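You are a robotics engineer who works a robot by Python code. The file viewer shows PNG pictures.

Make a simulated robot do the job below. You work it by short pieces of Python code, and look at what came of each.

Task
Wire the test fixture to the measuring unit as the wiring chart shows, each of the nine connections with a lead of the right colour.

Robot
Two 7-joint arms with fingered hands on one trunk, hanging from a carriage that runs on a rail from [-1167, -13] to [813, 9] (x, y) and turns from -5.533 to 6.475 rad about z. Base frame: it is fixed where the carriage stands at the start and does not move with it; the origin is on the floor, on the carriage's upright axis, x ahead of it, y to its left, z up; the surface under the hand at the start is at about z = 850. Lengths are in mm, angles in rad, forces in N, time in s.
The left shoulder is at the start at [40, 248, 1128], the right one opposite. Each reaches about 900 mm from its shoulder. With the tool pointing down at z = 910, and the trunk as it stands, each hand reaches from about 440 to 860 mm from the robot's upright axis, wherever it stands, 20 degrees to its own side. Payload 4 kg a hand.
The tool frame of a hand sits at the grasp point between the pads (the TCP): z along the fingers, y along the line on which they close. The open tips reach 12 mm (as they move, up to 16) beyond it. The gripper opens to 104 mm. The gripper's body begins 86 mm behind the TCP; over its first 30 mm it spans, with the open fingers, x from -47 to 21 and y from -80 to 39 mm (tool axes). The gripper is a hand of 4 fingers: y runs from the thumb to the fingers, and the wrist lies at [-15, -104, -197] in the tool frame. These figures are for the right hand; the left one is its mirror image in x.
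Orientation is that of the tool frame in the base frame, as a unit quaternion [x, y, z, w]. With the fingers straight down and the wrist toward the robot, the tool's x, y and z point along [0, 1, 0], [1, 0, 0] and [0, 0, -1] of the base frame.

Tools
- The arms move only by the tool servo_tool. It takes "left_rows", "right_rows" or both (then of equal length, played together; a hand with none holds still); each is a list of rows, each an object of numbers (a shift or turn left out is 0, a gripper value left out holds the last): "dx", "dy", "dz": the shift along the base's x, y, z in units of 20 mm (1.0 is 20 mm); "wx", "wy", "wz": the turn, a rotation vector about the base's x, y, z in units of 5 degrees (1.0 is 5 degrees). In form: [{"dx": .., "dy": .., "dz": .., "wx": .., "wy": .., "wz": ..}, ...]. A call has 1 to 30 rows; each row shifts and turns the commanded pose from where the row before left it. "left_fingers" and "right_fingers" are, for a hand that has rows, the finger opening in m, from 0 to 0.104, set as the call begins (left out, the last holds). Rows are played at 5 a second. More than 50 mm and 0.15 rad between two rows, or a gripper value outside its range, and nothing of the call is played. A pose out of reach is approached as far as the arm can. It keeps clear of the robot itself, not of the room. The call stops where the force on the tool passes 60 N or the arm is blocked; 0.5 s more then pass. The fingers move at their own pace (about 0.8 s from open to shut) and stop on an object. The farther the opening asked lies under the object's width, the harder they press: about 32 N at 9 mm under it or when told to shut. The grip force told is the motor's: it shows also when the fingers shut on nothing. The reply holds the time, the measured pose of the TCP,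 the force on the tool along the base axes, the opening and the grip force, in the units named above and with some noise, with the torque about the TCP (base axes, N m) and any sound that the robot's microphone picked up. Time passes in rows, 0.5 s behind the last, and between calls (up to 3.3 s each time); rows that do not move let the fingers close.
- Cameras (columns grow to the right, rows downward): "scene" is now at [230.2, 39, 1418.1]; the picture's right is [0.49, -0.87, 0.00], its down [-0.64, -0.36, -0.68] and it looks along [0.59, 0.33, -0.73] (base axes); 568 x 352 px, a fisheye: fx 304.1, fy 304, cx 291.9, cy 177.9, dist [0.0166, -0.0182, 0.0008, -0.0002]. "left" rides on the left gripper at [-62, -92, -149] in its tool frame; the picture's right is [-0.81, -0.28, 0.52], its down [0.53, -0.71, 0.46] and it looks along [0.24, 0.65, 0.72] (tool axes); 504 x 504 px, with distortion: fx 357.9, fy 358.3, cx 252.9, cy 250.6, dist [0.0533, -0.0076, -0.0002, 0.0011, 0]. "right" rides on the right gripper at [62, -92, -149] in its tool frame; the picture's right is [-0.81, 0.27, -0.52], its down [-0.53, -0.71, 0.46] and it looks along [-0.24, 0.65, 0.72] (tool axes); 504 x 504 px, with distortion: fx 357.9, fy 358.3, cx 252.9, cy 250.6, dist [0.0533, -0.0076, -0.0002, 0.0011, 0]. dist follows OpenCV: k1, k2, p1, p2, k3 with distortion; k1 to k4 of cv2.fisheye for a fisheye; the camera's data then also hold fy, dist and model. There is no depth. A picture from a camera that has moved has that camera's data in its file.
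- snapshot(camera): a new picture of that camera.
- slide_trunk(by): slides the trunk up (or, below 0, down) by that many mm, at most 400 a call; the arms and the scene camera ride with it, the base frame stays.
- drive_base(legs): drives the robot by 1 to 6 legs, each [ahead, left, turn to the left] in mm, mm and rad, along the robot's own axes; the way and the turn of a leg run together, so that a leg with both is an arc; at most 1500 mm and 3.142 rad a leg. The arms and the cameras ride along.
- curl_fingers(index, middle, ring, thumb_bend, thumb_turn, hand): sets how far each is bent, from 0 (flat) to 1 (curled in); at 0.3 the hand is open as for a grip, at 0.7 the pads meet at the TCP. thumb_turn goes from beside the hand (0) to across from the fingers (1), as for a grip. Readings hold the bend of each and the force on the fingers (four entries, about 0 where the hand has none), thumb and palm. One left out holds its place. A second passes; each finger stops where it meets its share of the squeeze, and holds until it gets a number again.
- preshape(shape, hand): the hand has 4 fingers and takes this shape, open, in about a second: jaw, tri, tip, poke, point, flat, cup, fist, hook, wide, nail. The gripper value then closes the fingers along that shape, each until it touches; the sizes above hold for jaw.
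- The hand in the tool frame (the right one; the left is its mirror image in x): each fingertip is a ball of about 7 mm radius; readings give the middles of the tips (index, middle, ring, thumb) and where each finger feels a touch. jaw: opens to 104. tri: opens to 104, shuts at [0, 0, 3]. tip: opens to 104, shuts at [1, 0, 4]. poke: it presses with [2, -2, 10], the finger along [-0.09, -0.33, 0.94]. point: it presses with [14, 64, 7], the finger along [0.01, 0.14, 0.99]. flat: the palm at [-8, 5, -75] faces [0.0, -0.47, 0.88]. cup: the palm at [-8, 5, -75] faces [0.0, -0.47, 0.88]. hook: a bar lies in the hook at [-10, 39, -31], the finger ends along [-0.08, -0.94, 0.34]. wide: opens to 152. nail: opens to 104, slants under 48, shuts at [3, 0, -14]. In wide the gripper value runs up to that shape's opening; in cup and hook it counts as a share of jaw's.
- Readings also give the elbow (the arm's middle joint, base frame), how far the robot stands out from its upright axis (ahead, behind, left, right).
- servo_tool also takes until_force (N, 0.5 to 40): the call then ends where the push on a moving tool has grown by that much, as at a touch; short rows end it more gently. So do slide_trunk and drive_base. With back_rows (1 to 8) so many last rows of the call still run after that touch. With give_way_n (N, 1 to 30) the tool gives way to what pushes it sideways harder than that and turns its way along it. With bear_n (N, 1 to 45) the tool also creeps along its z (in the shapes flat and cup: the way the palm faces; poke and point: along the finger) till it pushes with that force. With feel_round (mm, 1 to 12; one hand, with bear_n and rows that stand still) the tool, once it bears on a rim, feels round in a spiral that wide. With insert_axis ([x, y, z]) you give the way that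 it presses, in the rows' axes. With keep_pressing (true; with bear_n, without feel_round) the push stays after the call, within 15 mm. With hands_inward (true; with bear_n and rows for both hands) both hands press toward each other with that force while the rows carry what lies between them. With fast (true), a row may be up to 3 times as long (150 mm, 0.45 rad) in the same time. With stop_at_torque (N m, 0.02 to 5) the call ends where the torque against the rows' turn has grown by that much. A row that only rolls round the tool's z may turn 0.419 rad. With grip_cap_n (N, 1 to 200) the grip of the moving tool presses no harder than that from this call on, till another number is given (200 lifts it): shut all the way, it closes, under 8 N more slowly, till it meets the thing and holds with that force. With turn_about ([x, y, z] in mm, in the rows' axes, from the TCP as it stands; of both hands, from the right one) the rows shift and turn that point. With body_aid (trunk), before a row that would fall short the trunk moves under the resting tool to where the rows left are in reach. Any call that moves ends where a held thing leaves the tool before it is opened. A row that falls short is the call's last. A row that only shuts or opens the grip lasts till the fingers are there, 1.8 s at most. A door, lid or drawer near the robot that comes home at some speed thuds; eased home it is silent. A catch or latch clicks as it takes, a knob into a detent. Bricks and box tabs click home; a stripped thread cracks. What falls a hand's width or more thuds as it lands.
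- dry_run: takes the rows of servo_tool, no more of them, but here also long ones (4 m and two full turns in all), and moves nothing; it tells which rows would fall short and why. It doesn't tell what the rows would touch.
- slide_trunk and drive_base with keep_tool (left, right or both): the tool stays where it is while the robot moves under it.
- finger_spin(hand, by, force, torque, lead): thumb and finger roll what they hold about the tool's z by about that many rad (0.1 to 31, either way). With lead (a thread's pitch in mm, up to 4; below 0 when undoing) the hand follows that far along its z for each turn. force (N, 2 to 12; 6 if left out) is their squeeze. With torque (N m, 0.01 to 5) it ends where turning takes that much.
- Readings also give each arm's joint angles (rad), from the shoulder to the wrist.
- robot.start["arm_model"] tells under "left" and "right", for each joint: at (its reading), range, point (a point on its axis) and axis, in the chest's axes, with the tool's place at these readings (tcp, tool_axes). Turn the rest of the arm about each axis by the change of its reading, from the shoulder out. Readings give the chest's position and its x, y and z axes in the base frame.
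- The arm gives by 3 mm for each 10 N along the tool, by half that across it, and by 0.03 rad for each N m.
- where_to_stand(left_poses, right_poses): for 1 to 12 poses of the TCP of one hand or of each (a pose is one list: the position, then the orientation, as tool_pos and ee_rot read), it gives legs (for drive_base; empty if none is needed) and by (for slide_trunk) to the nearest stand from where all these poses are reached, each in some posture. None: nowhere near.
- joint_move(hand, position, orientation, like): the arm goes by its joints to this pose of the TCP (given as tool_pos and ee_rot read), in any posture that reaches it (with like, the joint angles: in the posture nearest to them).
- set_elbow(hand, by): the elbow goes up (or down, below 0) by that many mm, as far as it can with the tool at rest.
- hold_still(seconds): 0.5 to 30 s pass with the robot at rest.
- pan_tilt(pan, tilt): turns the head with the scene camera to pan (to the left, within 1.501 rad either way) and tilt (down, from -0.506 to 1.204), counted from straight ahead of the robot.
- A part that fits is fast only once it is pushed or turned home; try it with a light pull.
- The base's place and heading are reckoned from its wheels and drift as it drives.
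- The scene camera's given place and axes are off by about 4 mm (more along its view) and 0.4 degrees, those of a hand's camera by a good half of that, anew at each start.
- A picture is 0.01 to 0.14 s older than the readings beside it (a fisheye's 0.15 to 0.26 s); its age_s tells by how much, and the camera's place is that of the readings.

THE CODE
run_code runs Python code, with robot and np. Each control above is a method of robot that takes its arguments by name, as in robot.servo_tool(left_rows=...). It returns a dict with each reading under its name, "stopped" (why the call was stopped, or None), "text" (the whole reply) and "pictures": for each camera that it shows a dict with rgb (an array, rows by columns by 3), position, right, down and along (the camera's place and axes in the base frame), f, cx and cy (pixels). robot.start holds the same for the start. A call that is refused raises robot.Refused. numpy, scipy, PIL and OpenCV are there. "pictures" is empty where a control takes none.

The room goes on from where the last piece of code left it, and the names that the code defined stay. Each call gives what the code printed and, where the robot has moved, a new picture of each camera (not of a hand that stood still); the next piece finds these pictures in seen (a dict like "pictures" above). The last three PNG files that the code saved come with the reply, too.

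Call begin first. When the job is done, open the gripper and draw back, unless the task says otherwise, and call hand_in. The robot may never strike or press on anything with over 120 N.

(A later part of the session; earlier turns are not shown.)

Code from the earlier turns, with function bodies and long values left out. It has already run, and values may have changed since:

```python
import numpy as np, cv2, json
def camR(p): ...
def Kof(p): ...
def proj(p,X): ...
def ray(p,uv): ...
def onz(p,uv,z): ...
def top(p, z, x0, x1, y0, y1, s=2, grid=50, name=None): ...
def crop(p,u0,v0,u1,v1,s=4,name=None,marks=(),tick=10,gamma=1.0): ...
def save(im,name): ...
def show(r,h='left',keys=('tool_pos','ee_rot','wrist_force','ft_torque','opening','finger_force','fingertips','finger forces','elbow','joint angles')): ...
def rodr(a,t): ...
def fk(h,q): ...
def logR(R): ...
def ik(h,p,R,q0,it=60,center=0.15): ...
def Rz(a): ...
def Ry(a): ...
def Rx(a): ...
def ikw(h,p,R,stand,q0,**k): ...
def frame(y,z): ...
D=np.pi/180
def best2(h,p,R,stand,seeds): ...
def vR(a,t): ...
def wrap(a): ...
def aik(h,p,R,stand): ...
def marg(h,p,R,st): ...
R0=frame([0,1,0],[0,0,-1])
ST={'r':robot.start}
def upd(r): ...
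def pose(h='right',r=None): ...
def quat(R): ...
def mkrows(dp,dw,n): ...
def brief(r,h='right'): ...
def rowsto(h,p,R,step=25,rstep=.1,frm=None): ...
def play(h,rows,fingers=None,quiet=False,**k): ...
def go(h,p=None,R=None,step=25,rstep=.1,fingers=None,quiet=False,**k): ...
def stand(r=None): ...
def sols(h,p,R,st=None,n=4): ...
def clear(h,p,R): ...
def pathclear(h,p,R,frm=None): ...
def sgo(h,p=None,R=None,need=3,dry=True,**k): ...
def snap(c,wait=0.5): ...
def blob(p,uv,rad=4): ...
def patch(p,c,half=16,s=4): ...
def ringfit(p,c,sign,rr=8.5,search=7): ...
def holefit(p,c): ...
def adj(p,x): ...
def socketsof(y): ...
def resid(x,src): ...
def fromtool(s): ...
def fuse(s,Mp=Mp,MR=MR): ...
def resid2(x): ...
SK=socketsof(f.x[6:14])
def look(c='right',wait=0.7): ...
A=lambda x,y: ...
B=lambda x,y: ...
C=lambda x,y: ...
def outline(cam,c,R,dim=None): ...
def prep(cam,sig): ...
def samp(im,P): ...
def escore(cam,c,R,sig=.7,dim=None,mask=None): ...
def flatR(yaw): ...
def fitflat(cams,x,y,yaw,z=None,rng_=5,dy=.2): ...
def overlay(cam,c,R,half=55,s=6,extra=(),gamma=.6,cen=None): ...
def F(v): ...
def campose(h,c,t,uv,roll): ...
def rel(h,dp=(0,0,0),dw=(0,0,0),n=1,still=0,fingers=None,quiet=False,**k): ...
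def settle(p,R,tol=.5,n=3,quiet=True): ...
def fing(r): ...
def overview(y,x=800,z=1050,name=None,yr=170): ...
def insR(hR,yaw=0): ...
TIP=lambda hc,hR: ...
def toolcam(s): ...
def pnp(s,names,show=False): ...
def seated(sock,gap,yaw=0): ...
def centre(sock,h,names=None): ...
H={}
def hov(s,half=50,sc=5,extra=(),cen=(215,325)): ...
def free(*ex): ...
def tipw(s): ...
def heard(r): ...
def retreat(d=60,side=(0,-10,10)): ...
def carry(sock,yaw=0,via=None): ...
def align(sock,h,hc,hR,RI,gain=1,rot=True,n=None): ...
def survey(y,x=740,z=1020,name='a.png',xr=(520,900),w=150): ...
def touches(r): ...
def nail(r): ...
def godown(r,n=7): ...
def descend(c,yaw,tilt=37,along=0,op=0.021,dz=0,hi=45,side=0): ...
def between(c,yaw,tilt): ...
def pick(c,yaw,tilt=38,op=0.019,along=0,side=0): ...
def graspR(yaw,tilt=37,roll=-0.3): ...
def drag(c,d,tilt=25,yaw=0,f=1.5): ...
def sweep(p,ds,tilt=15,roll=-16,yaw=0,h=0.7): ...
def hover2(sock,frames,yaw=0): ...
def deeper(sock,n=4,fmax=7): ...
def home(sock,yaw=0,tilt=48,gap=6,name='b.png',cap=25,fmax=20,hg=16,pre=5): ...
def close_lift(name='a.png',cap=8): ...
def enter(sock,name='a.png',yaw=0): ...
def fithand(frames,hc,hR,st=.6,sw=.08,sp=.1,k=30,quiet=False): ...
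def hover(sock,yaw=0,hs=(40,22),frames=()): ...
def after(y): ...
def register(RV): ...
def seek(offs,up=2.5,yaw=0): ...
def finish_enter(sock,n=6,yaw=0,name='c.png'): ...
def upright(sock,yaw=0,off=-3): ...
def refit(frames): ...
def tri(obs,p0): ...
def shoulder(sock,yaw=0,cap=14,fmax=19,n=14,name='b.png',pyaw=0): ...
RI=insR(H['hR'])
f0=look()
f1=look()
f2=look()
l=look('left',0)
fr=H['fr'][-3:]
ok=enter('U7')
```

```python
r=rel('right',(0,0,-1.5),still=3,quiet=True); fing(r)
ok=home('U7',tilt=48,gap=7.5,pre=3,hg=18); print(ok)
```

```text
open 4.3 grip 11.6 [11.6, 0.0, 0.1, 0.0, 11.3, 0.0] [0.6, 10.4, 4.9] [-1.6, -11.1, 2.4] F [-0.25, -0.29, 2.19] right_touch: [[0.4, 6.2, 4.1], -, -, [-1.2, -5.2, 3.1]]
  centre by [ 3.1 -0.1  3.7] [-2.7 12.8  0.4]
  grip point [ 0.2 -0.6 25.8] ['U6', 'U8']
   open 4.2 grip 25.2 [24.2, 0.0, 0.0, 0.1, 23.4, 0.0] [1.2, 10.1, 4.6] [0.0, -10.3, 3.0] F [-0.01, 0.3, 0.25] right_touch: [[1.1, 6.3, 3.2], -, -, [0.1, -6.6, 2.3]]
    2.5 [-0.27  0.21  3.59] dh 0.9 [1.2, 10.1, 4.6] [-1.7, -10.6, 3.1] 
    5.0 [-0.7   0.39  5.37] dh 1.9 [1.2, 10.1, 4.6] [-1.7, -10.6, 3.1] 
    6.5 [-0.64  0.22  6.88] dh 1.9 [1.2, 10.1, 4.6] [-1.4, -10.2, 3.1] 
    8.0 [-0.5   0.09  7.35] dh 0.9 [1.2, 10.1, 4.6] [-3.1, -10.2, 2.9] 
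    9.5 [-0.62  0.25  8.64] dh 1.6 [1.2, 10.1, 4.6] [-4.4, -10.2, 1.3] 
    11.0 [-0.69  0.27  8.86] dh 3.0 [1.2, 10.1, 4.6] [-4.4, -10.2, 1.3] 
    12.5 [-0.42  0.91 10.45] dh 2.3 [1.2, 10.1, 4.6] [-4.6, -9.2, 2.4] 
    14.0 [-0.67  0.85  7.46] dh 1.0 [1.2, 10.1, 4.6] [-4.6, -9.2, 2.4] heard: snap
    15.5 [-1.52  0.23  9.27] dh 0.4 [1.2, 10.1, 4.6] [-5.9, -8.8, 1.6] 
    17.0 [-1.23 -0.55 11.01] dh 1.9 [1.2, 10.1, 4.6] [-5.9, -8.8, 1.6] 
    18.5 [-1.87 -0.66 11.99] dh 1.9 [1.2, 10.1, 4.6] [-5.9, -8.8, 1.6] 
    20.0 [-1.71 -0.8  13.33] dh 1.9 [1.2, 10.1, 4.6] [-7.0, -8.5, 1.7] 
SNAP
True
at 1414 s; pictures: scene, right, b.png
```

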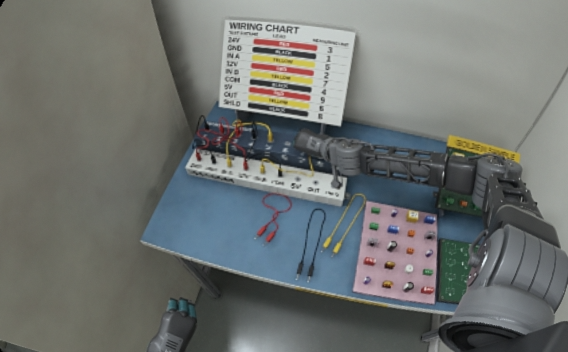

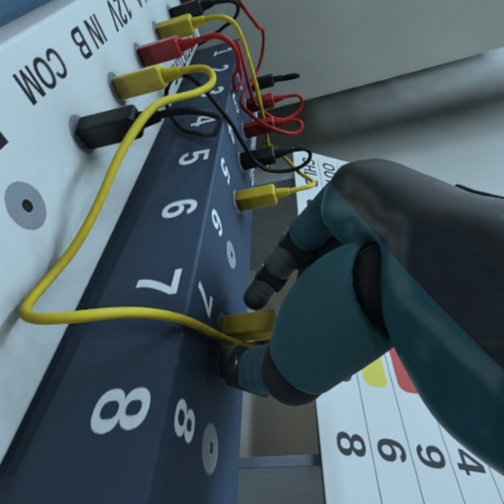

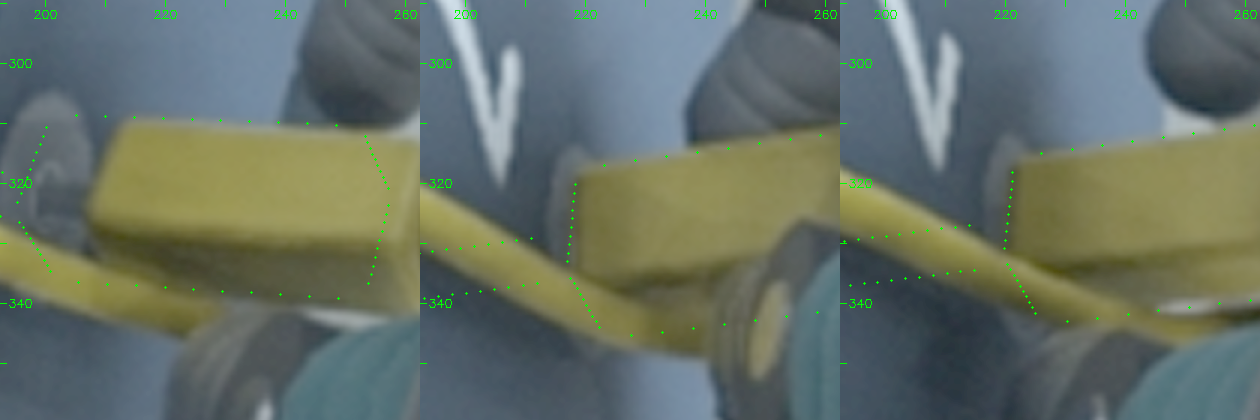

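```python
r=rel('right',(0,0,4),quiet=True)
ok=retreat(side=(0,0,15)); print(ok)
sgo('right',(850,260,1060),Ry(-28*D)@R0,quiet=True,until_force=6); brief(ST['r'])
sgo('right',(830,230,1050),Rx(-15*D)@Ry(-20*D)@R0,quiet=True,until_force=6); o1=look(); save(cv2.resize(o1['rgb'],None,fx=2,fy=2,interpolation=cv2.INTER_CUBIC),'b.png'); brief(ST['r'])
o=survey(150,740,1010,xr=(540,880),w=140); brief(ST['r'])
```

```text
True
  right stop: None pos [851.3, 259.8, 1062.1] F [0.0, 0.4, 0.7] open 22.9 grip 0.1 q [-0.89, 1.42, 0.59, 1.94, 0.81, -0.67, 0.08] elb [714.0, -180.0, 1334.0] cz 1376.0
  right stop: None pos [828.0, 229.8, 1050.9] F [-0.04, 0.35, -0.17] open 22.9 grip 0.1 q [-0.89, 1.51, 0.61, 1.91, 1.13, -0.92, -0.09] elb [721.0, -158.0, 1352.0] cz 1373.3
  right stop: None pos [739.6, 147.2, 1009.1] F [0.08, 0.0, 0.1] open 22.9 grip 0.1 q [-0.81, 1.23, 0.5, 2.17, 0.96, -1.23, -0.04] elb [686.0, -213.0, 1290.0] cz 1374.7
at 1428 s; pictures: scene, right, b.png, a.png
```

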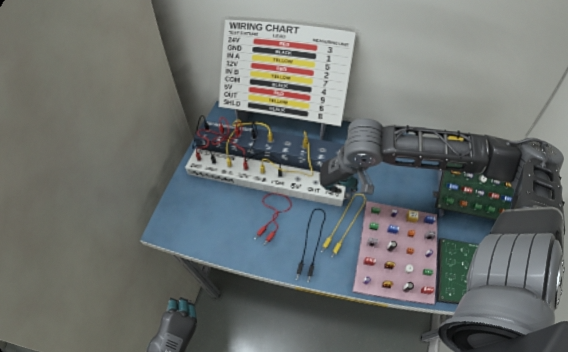

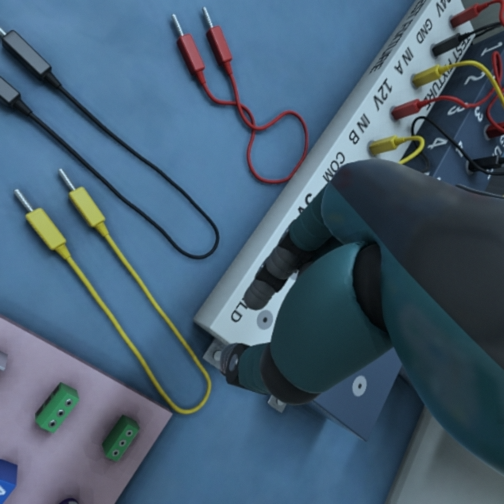

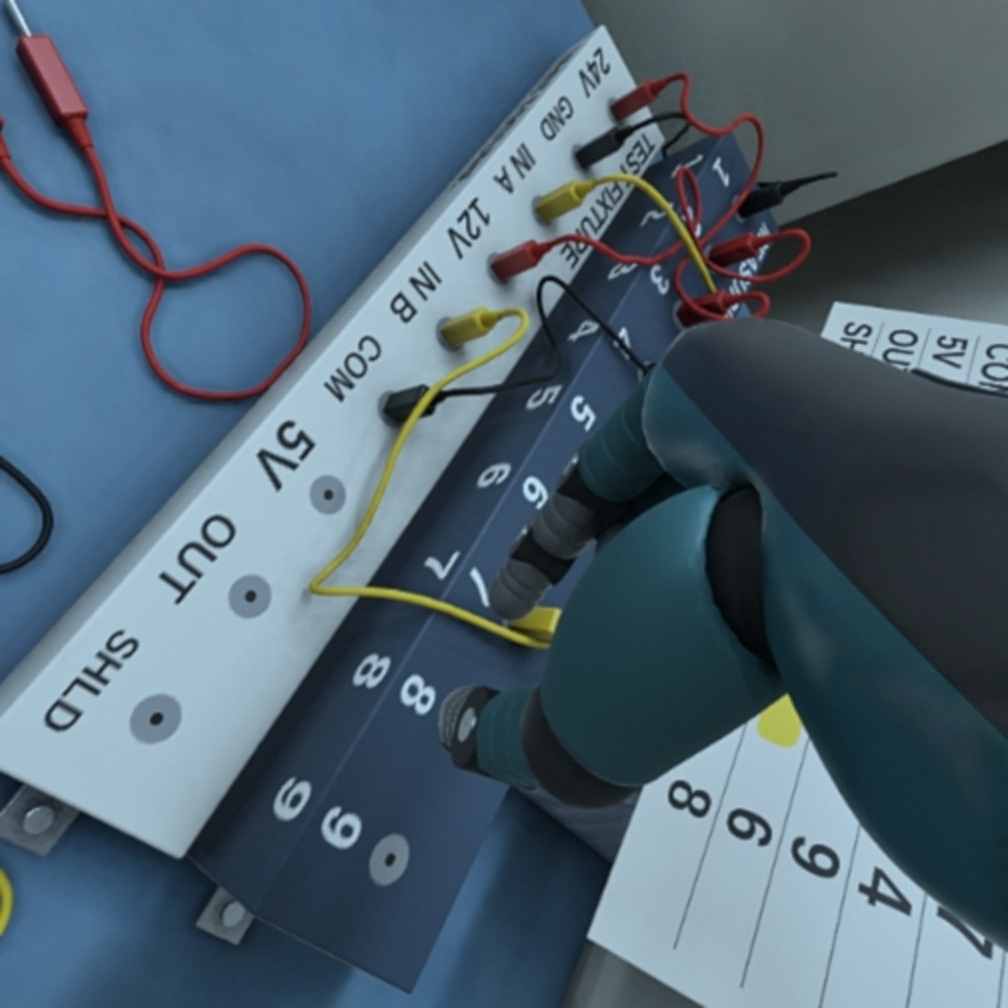

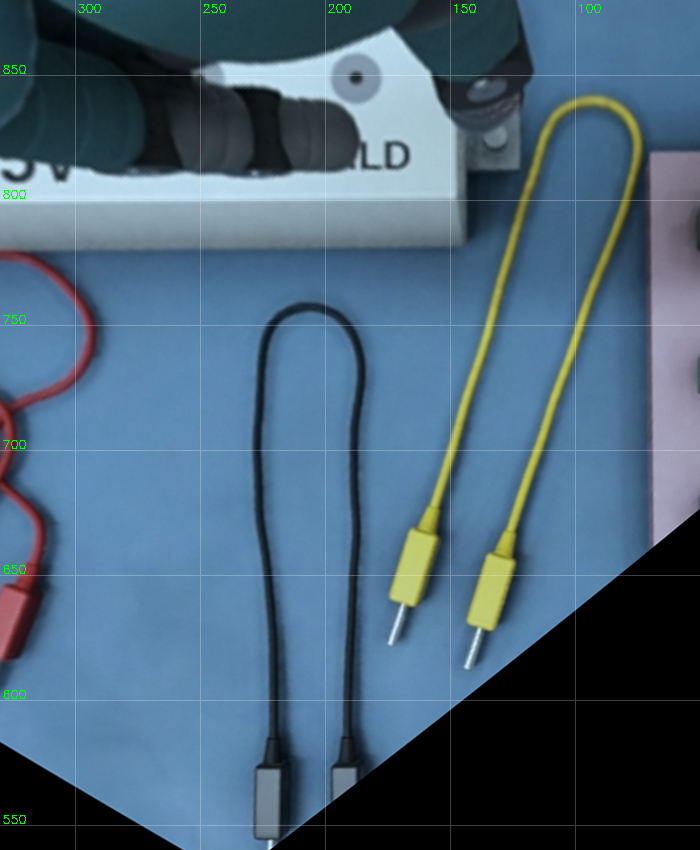

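```python
c,yw,sc=fitflat([o],653,165,-0.27); print(c,yw,sc); print(fitflat([o],643,134,-0.27))
r=robot.set_elbow(hand='right',by=-50); ST['r']=r; brief(r)
sgo('right',(c[0]+45,c[1]-5,960),Rz(yw*.6)@Ry(20*D)@R0,quiet=True); brief(ST['r'])
pick(c,yw,37,op=0.018,side=-1); brief(ST['r']); save(H['im0'],'a.png')
```

```text
[653.32708899 164.32995849 856.5       ] -0.2905893979771315 7.800903962768227
(array([643.57522486, 133.3191362 , 856.5       ]), np.float64(-0.2993350343072162), np.float64(8.114871003523305))
  right stop: None pos [739.6, 147.2, 1009.0] F [0.2, 0.2, 0.0] open 22.9 grip 0.1 q [-0.65, 1.1, 0.42, 2.17, 0.9, -1.33, -0.13] elb [670.0, -217.0, 1249.0] cz 1375.4
  right stop: None pos [697.0, 161.4, 959.8] F [0.5, -0.2, -0.3] open 22.9 grip 0.0 q [-0.66, 0.67, 0.55, 1.96, 1.38, -1.07, -0.38] elb [568.0, -251.0, 1167.0] cz 1375.4
target [655.3 162.7 861.8] at [656.4, 162.6, 862.4]
   open 19.4 grip 0.0 [1.2, 0.0, 0.1, 0.1, 0.5, 0.1] [0.0, 15.5, 3.8] [0.1, -16.2, 2.3] F [-0.4, 0.34, 1.98] right_touch: [[-5.6, 15.8, 10.2], -, -, [-4.1, -23.8, 2.7]]
  refit [ 0.1 -1.9  0. ] 0.003
  hc [-0.2  0.1  6.1]
  right stop: None pos [656.7, 160.9, 861.4] F [0.62, 0.14, 2.19] open 15.9 grip 0.0 q [-0.54, 0.5, 0.4, 1.66, 1.55, -1.03, -0.54] elb [527.0, -224.0, 1123.0] cz 1375.4
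at 1443 s; pictures: scene, right, a.png
```

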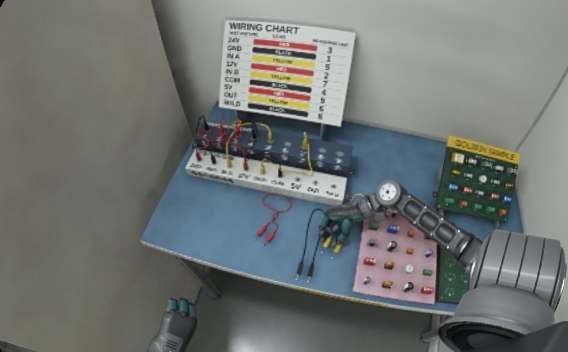

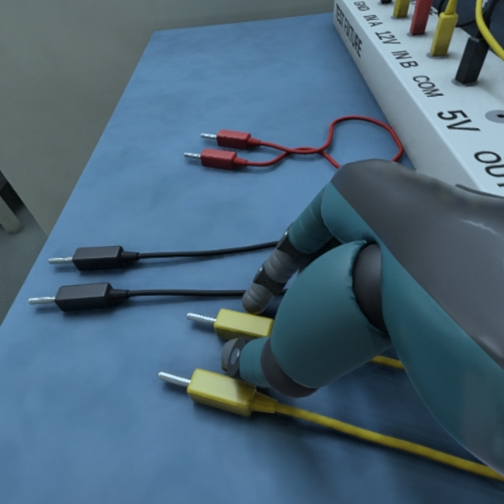

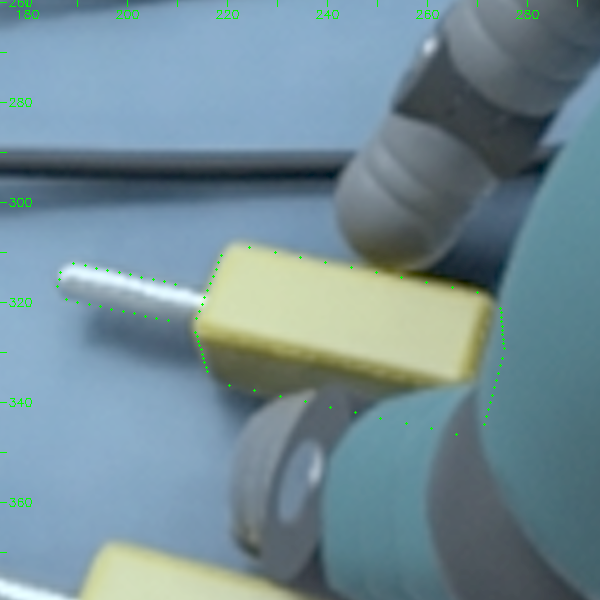

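```python
close_lift()
```

```text
open 5.7 grip 8.0 [8.0, 0.0, 0.0, 0.0, 9.9, 0.0] [0.9, 10.0, 3.3] [1.0, -11.8, 2.5] F [0.21, -1.39, 2.6] right_touch: [[0.5, 6.1, 3.5], -, -, [-0.6, -8.0, 5.0]]
   open 5.2 grip 5.1 [5.7, 0.1, 0.0, 0.0, 5.7, 0.0] [0.5, 10.9, 4.7] [-0.3, -10.9, 3.6] F [0.13, -0.41, 0.03] right_touch: [[0.6, 6.0, 4.0], -, -, [0.0, -6.5, 4.0]]
  wide pitch 0.3  inhand shift [ 0.07 -0.75  0.13] turn deg (roll,pitch,yaw) [1.2 0.2 3.7] tip [25.85 -3.02 26.12] was [25.9  -0.06 25.97] score 6.7
  grip point in plug frame [-1.1 -0.7  1.8]
at 1447 s; pictures: scene, right, a.png
```

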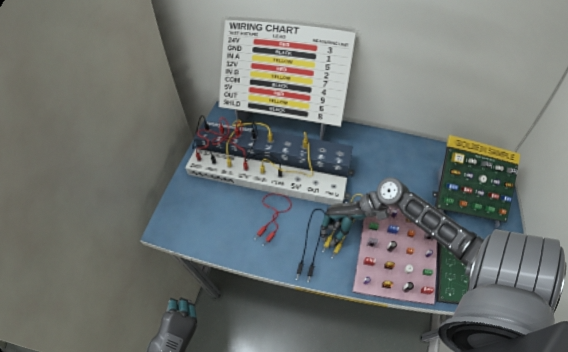

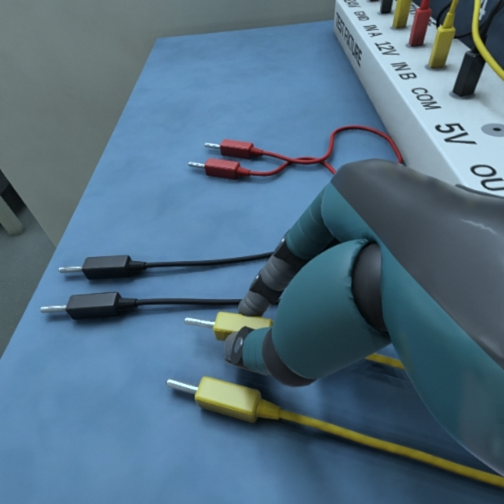

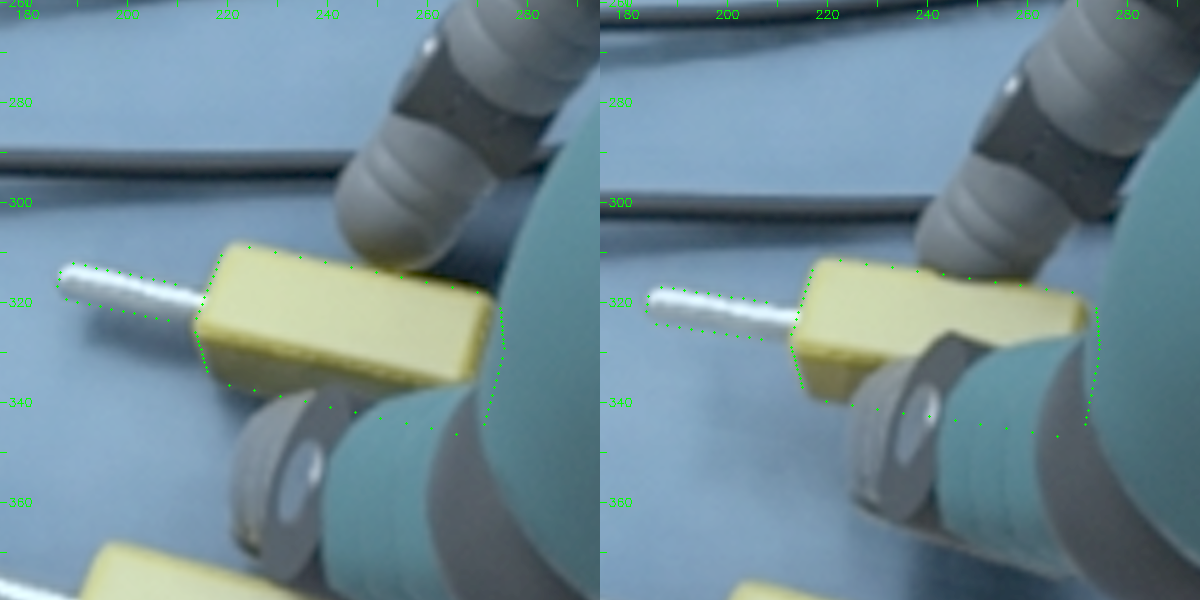

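```python
a2=carry('F8',via=[(675,195,955),(770,235,980)]); hover('F8',hs=(36,24)); brief(ST['r'])
```

```text
right stop: None pos [772.8, 235.0, 979.4] F [0.4, 0.5, -0.2] open 5.3 grip 5.5 q [-0.51, 0.45, 0.19, 2.12, -0.21, -0.71, -0.29] elb [509.0, -210.0, 1108.0] cz 1375.4
   open 5.3 grip 5.1 [5.3, 0.0, 0.1, 0.0, 5.4, 0.0] [1.0, 9.7, 3.7] [0.7, -12.2, 4.6] F [-0.26, 0.12, -0.14] right_touch: [[0.7, 5.8, 3.9], -, -, [0.8, -6.3, 3.4]]
  wide pitch -7.8  inhand shift [ 0.72  0.15 -0.21] turn deg (roll,pitch,yaw) [ 2.  -5.1  1.8] tip [28.45 -2.25 23.41] was [25.9  -1.31 25.97] score 7.3
   open 5.3 grip 5.3 [5.3, 0.0, 0.0, 0.0, 5.4, 0.0] [1.0, 9.7, 3.7] [0.7, -12.2, 4.6] F [0.41, 0.31, -0.18] right_touch: [[0.2, 6.3, 4.0], -, -, [0.7, -5.4, 4.3]]
  wide pitch -7.1  inhand shift [ 0.88 -0.22  0.15] turn deg (roll,pitch,yaw) [ 0.7 -3.9  0.3] tip [28.2  -1.74 24.37] was [25.9  -1.31 25.97] score 7.7
  tip-socket [ 1.72 -0.09 23.72] turn [-1.6  1.2  0. ] ['F7', 'F8', 'F9']
  tip-socket [-1.   -0.87  9.11] turn [0. 0. 0.] ['F7', 'F9']
  at [-0.38  0.65  3.78] ['F9']
  right stop: None pos [819.8, 237.0, 930.4] F [0.27, 0.26, 0.11] open 5.3 grip 5.0 q [-0.41, 0.44, 0.17, 1.89, -0.31, -0.58, -0.3] elb [517.0, -185.0, 1098.0] cz 1375.4
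at 1463 s; pictures: scene, right, a.png
```

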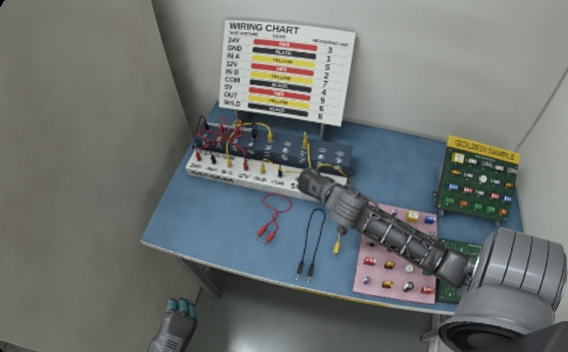

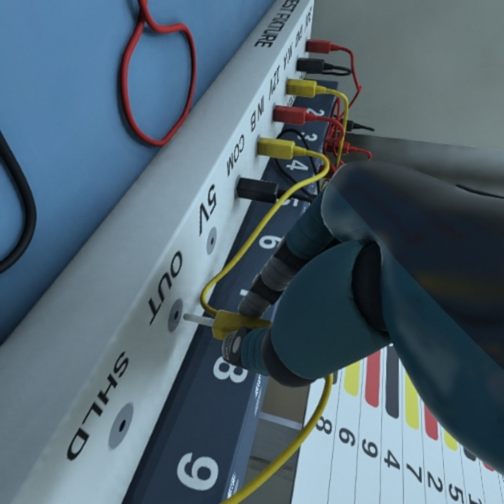

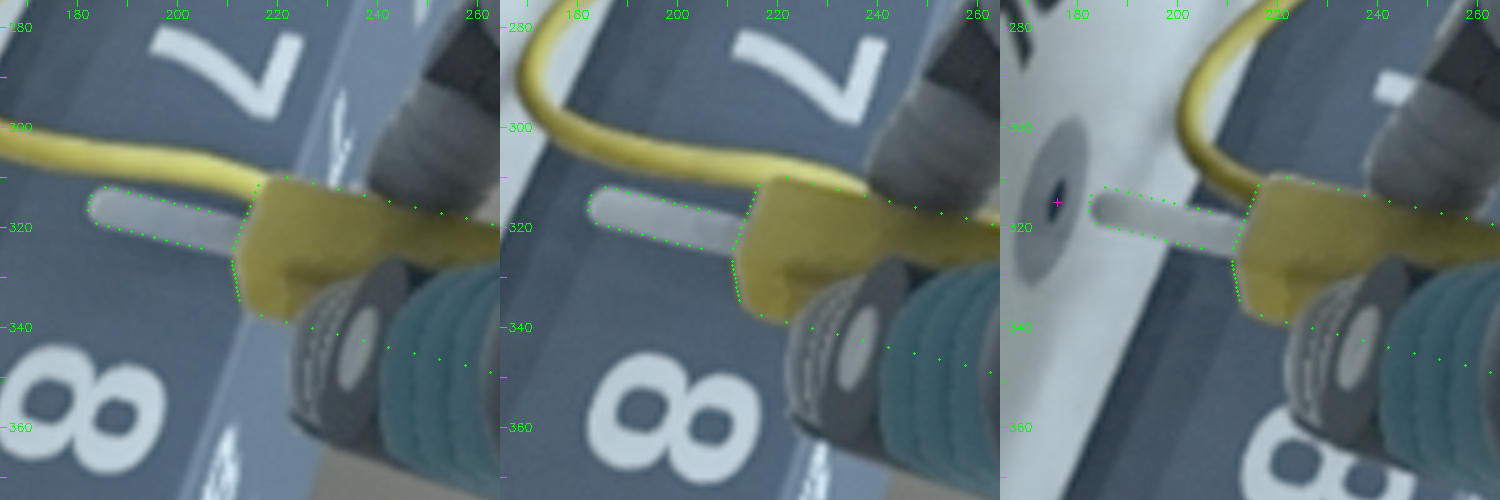

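```python
ok=enter('F8')
if ok: ok=home('F8',tilt=48,gap=7,pre=3,hg=17)
print(ok)
```

```text
Fz [0.97, 3.37] Fy [-0.16, -0.25]
   open 5.4 grip 10.8 [10.7, 0.1, 0.1, 0.1, 10.7, 0.0] [1.0, 9.7, 3.7] [-0.1, -11.4, 3.5] F [-0.21, -0.25, 3.37] right_touch: [[0.9, 5.5, 4.6], -, -, [-0.3, -5.8, 2.8]]
  grip pt [-1.4  1.6 33.7] EARLY
False
at 1466 s; pictures: scene, right, a.png
```

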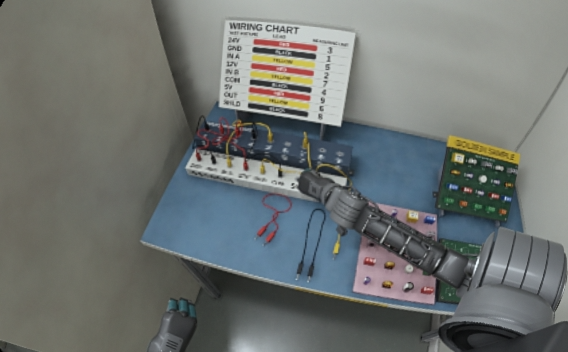

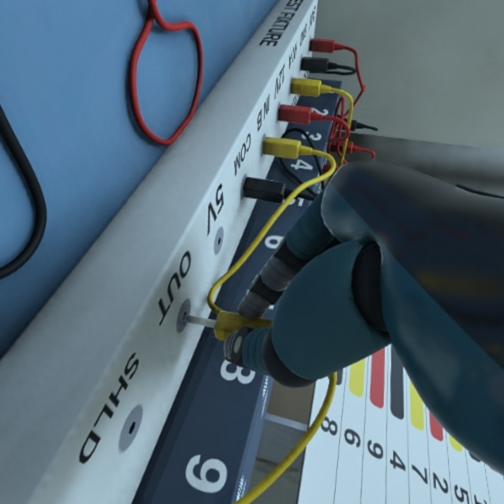

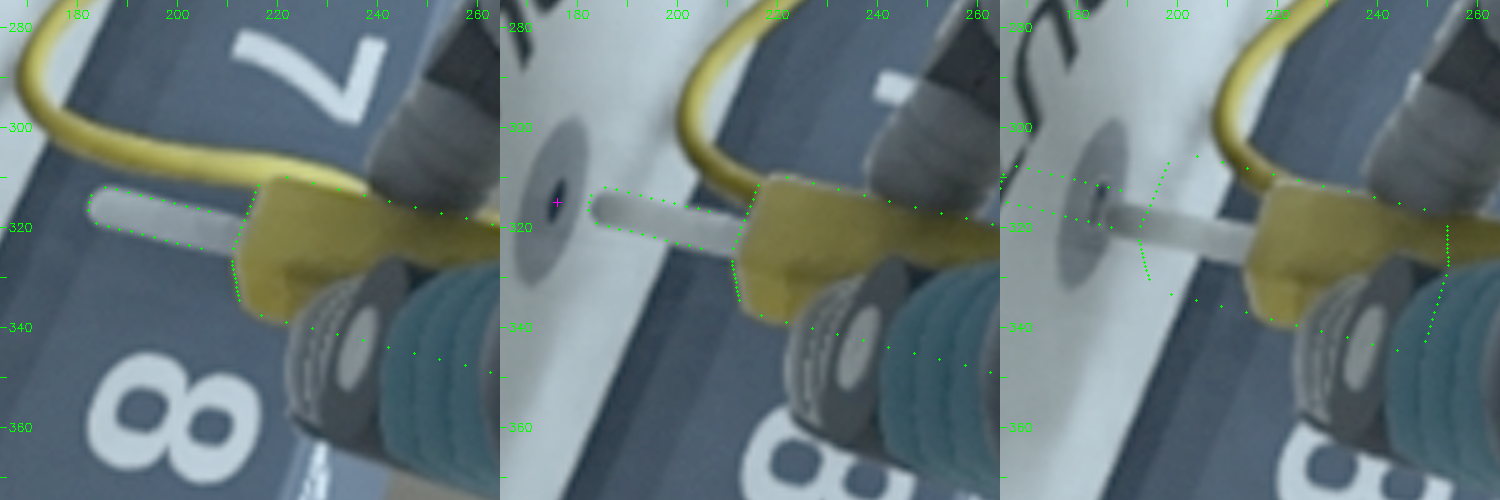

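```python
rel('right',(0,0,.6),quiet=True)
ok=seek([(-0.7,1.1),(-2,1.1),(0.7,1.1),(-3.2,1.1)],up=3); print(ok)
s=look(); save(crop(s,165,295,235,345,s=10,gamma=.6),'a.png')
```

```text
try -0.7 1.1 [-0.01, -0.13, 2.31]
  try -2 1.1 [0.04, -0.42, 0.3]
     deeper [-0.31, -0.45, -0.44]
True
at 1473 s; pictures: scene, a.png
```

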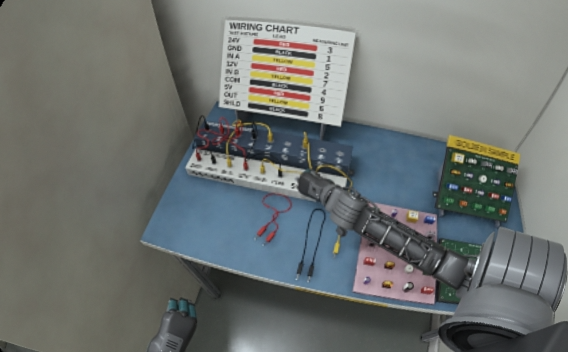

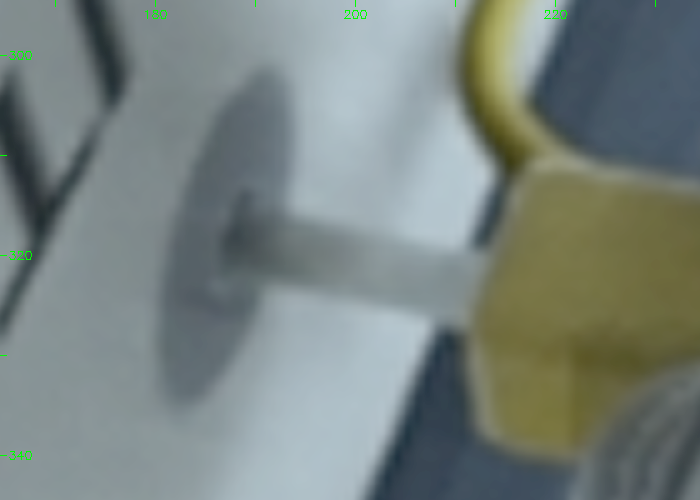

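```python
finish_enter('F8',n=7)
```

```text
Fz [0.62, 1.94, 2.83, 3.48, 2.48, 2.51, 3.66] Fy [0.11, 0.22, -0.06, -0.21, -0.6, -1.13, -0.69]
   open 5.3 grip 11.1 [11.7, 0.0, 0.0, 0.0, 12.4, 0.1] [1.1, 9.7, 3.3] [0.9, -11.0, 3.0] F [-0.58, -0.69, 3.66] right_touch: [[1.2, 6.0, 4.1], -, -, [1.0, -6.1, 3.6]]
  grip pt [-4.7  0.2 22.1]
at 1480 s; pictures: scene, right, c.png
```

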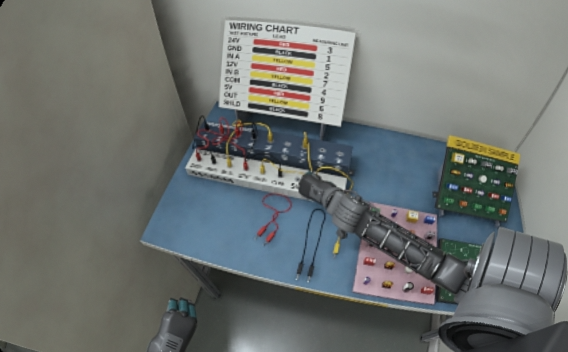

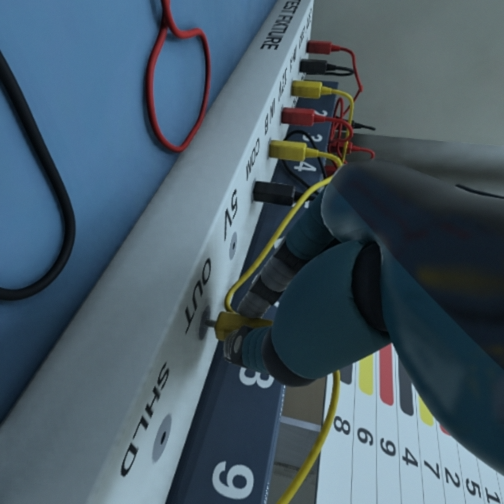

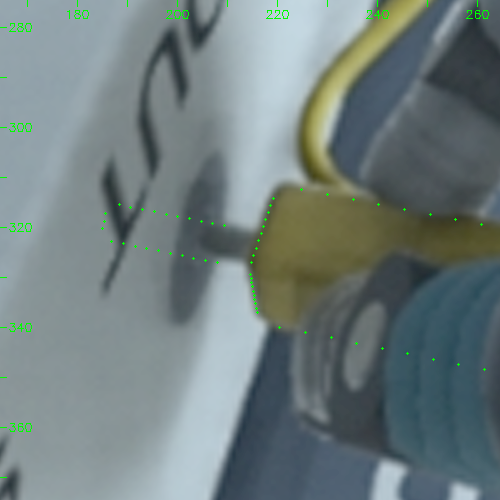

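```python
ok=home('F8',tilt=48,gap=7,pre=3,hg=17); print(ok)
```

```text
centre by [ 3.5 -0.7  3. ] [ 0.4 14.5  0.8]
  grip point [ 0.9  0.8 23.5] ['F7', 'F9']
   open 5.2 grip 24.6 [23.4, 0.0, 0.0, 0.0, 23.0, 0.1] [0.3, 9.3, 4.1] [0.3, -11.5, 3.4] F [0.23, 0.25, 0.3] right_touch: [[0.9, 6.5, 4.3], -, -, [-0.4, -5.8, 3.0]]
    2.5 [-0.4   0.51  1.97] dh -0.7 [2.2, 10.5, 3.5] [0.1, -10.4, 2.8] 
    5.0 [-1.81 -0.44  6.91] dh 0.7 [1.2, 8.6, 4.4] [-1.2, -11.2, 2.4] 
    6.5 [-0.31 -0.3   6.57] dh 1.9 [1.0, 10.4, 3.3] [-0.7, -10.2, 2.6] 
    8.0 [-0.35  0.13  7.73] dh -0.2 [1.0, 10.4, 3.3] [-0.7, -10.2, 2.6] 
    9.5 [-0.68 -0.24  8.94] dh -0.2 [1.0, 10.4, 3.3] [-0.7, -10.2, 2.6] 
    11.0 [-0.38 -0.6  10.68] dh -0.3 [1.0, 10.4, 3.3] [-0.7, -10.2, 2.6] 
    12.5 [-0.49 -0.02  8.07] dh -0.3 [1.0, 10.4, 3.3] [0.1, -10.0, 2.5] heard: snap
    14.0 [ 0.08 -0.12  8.65] dh -0.7 [1.0, 10.4, 3.3] [0.1, -10.0, 2.5] 
    15.5 [-0.15 -0.35 10.71] dh -0.7 [1.0, 10.4, 3.3] [0.1, -10.0, 2.5] 
    17.0 [-0.7  -0.12 13.63] dh -0.7 [1.0, 10.4, 3.3] [-1.4, -10.3, 2.2] 
SNAP
True
at 1502 s; pictures: scene, right, b.png
```

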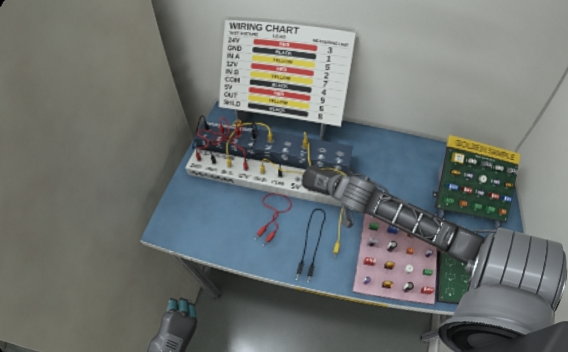

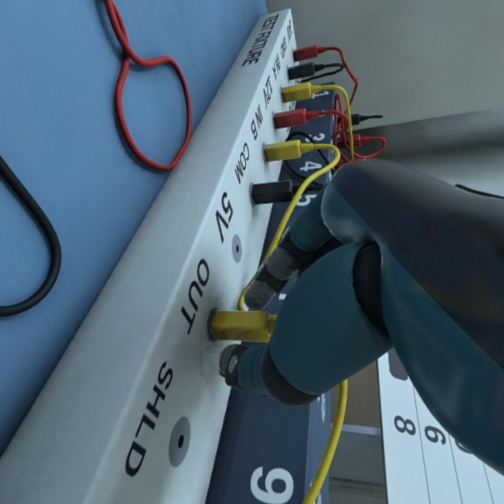

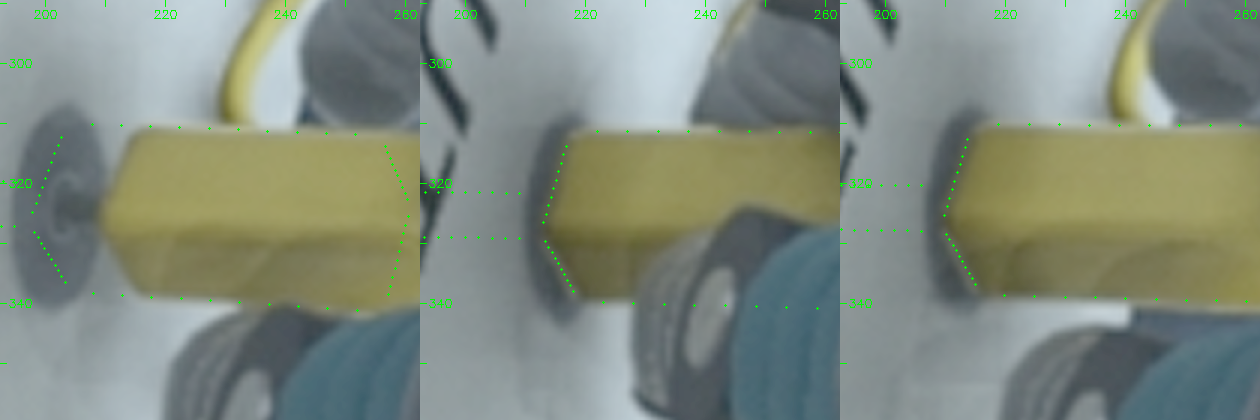

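```python
ok=retreat(side=(0,0,15)); print(ok); s=look(); save(s['rgb'],'b.png')
sgo('right',(750,200,1020),Ry(-28*D)@R0,quiet=True,until_force=6)
o=survey(135,720,1010,xr=(540,880),w=140); brief(ST['r'])
print(fitflat([o],643,133,-0.1,rng_=8,dy=.3))
```

```text
True
  right stop: None pos [720.1, 133.1, 1009.2] F [0.21, 0.16, 0.08] open 23.0 grip 0.1 q [-0.64, 0.96, 0.43, 2.24, 0.82, -1.42, -0.18] elb [642.0, -230.0, 1219.0] cz 1376.3
(array([642.96074585, 134.29457586, 856.5       ]), np.float64(-0.03832470074819534), np.float64(8.187585344165235))
at 1511 s; pictures: scene, right, b.png, a.png
```

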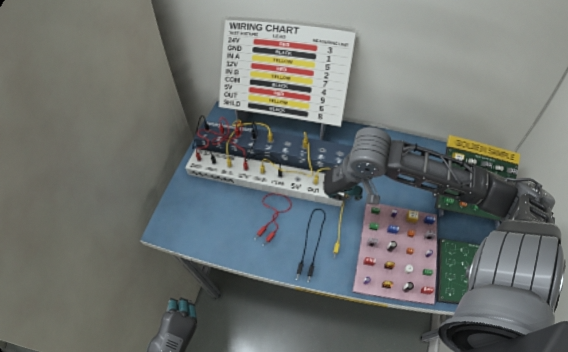

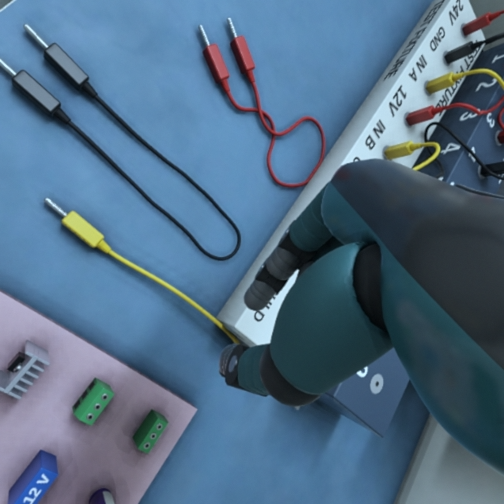

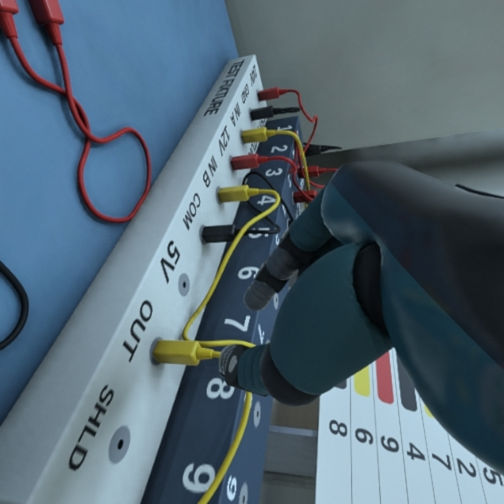

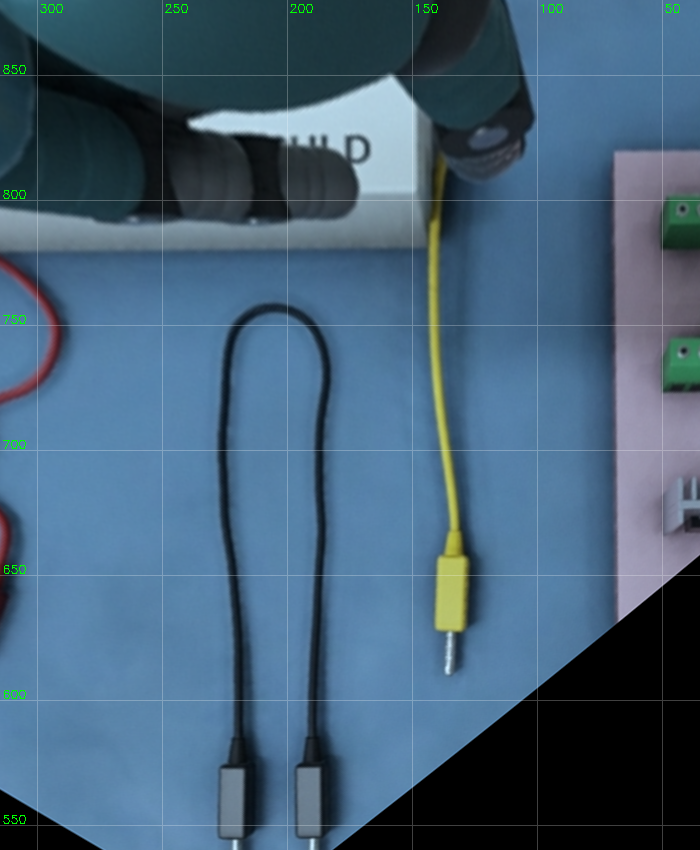

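```python
c,yw,sc=fitflat([o],643,134.3,-0.04)
sgo('right',(c[0]+45,c[1],965),Ry(20*D)@R0,quiet=True,until_force=6); brief(ST['r'])
pick(c,yw,37,op=0.019); brief(ST['r']); save(H['im0'],'a.png')
```

```text
right stop: None pos [687.2, 136.8, 965.3] F [-0.2, 0.5, 0.2] open 23.0 grip 0.0 q [-0.64, 0.62, 0.6, 1.95, 1.45, -1.23, -0.58] elb [554.0, -248.0, 1157.0] cz 1376.7
target [645.3 134.2 861.8] at [645.9, 134.4, 862.3]
   open 19.7 grip 0.1 [0.1, 0.0, 0.0, 0.0, 1.9, 0.1] [-0.1, 16.7, 4.0] [1.0, -17.7, 3.6] F [0.32, -0.16, 1.25] right_touch: [-, -, -, [-4.5, -18.6, 11.9]]
   open 19.6 grip 0.1 [0.1, 0.1, 0.0, 0.1, 2.5, 0.0] [-0.1, 16.7, 4.0] [1.0, -16.9, 2.7] F [-0.01, -0.07, 2.44] right_touch: [-, -, -, [-5.1, -19.3, 12.0]]
  refit [-0.7  0.8  0. ] 0.011
  hc [-1.   0.5  5.9]
  right stop: None pos [645.7, 134.3, 862.5] F [-0.14, -0.09, 3.03] open 19.4 grip 0.1 q [-0.5, 0.53, 0.4, 1.6, 1.57, -1.24, -0.73] elb [538.0, -215.0, 1123.0] cz 1376.7
at 1527 s; pictures: scene, right, a.png
```

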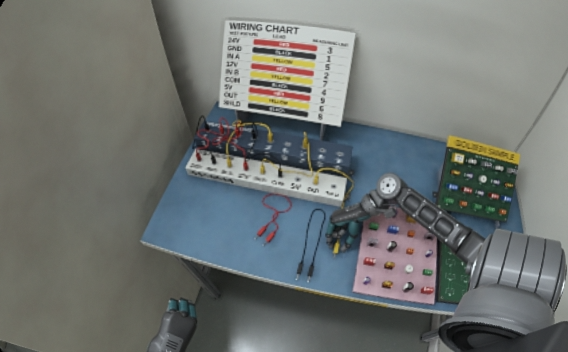

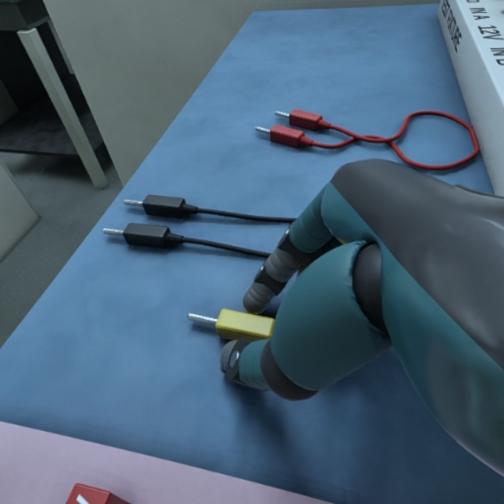

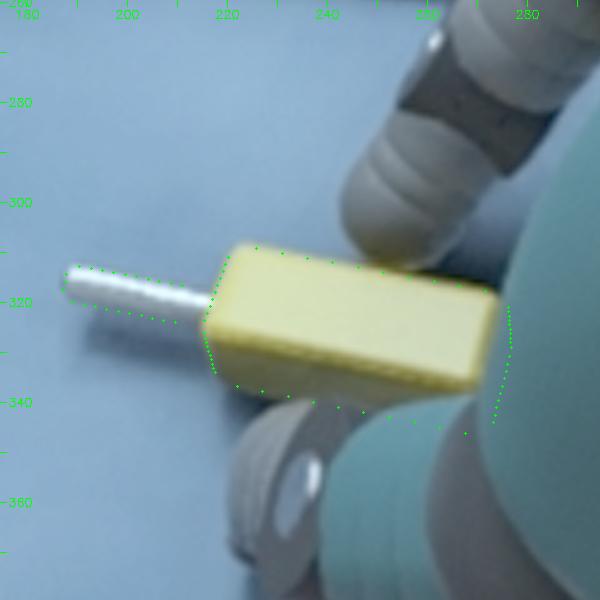

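```python
rel('right',(0,0,.4),quiet=True)
close_lift()
```

```text
open 7.4 grip 3.5 [3.4, 0.0, 0.0, 0.1, 4.4, 0.0] [1.1, 11.1, 4.3] [0.8, -11.8, 3.2] F [0.0, -0.77, 2.11] right_touch: [[1.3, 6.2, 4.1], -, -, [0.0, -8.3, 5.1]]
   open 8.8 grip 4.8 [4.7, 0.0, 0.0, 0.0, 4.8, 0.0] [1.4, 9.9, 3.1] [0.5, -11.7, 2.5] F [0.07, 0.4, -0.3] right_touch: [[0.7, 6.4, 4.5], -, -, [0.9, -5.9, 2.7]]
  wide pitch 0.7  inhand shift [-0.14 -0.17  0.26] turn deg (roll,pitch,yaw) [3.2 0.  3.7] tip [25.04 -3.3  25.83] was [25.24 -0.77 25.66] score 6.7
  grip point in plug frame [-0.8 -0.2  3.7]
at 1531 s; pictures: scene, right, a.png
```

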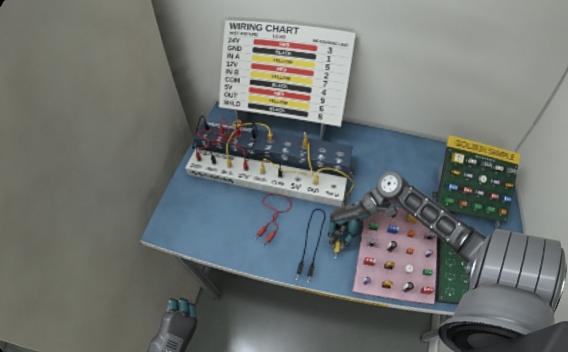

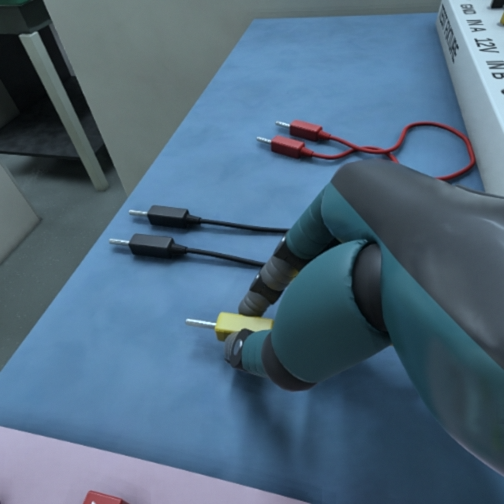

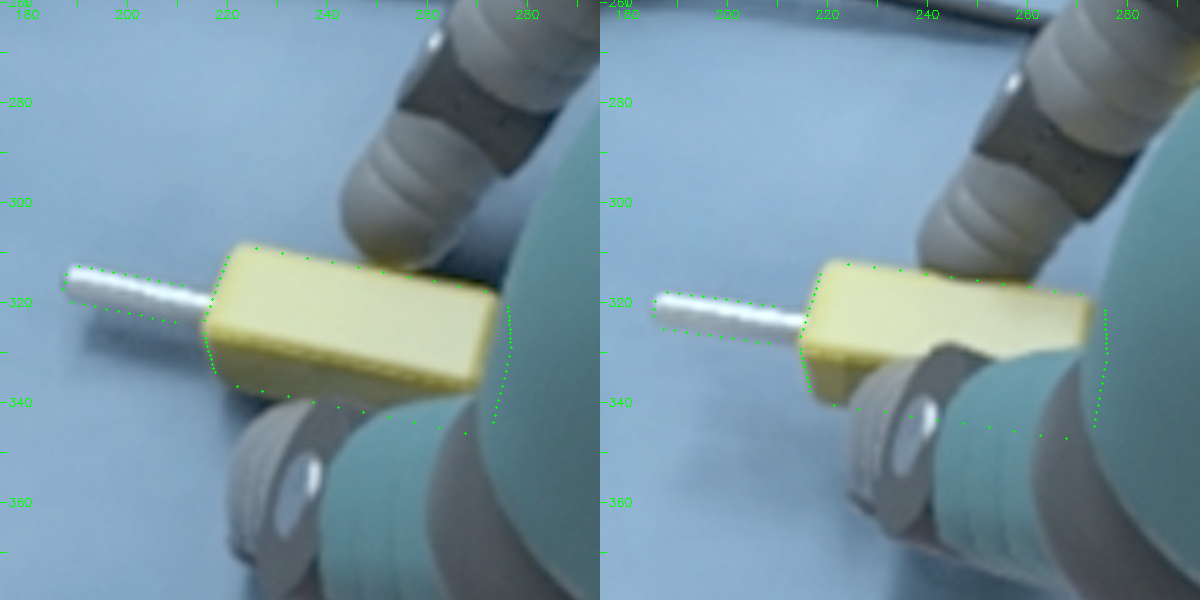

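```python
RI=insR(H['hR'])
sgo('right',(665,150,1000),Ry(10*D)@R0,step=12,rstep=.07,quiet=True)
sgo('right',(750,250,1085),RI,step=12,rstep=.07,quiet=True); f0=look(); brief(ST['r'])
sgo('right',(830,350,1065),RI,step=12,rstep=.07,quiet=True); f1=look()
sgo('right',(868,353,1008),RI,step=12,rstep=.07,quiet=True); f2=look(); brief(ST['r']); fing(ST['r'])
refit([f0,f1,f2])
save(np.hstack([hov(f) for f in (f0,f1,f2)]),'a.png')
l=look('left',0); save(crop(l,220,40,460,280,s=3),'b.png')
```

```text
right stop: None pos [749.0, 249.8, 1084.2] F [0.03, -0.13, -0.18] open 7.5 grip 5.2 q [-0.48, 0.65, 0.2, 2.37, -0.1, -1.02, -0.21] elb [571.0, -208.0, 1132.0] cz 1373.8
  right stop: None pos [868.9, 353.1, 1006.8] F [-0.21, 0.13, 0.01] open 8.9 grip 5.1 q [-0.01, 0.67, -0.02, 1.73, -0.07, -0.74, -0.25] elb [616.0, -99.0, 1117.0] cz 1373.8
   open 8.9 grip 5.1 [5.3, 0.0, 0.0, 0.0, 5.3, 0.0] [0.8, 9.7, 4.3] [0.3, -12.4, 2.8] F [-0.21, 0.13, 0.01] right_touch: [[1.7, 4.9, 4.1], -, -, [1.1, -6.9, 3.3]]
  wide pitch -6.5  inhand shift [ 0.56 -0.28 -0.09] turn deg (roll,pitch,yaw) [-0.9 -4.5 -0.1] tip [27.47 -2.11 23.56] was [25.24 -1.87 25.66] score 6.2
at 1545 s; pictures: scene, right, a.png, b.png
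```

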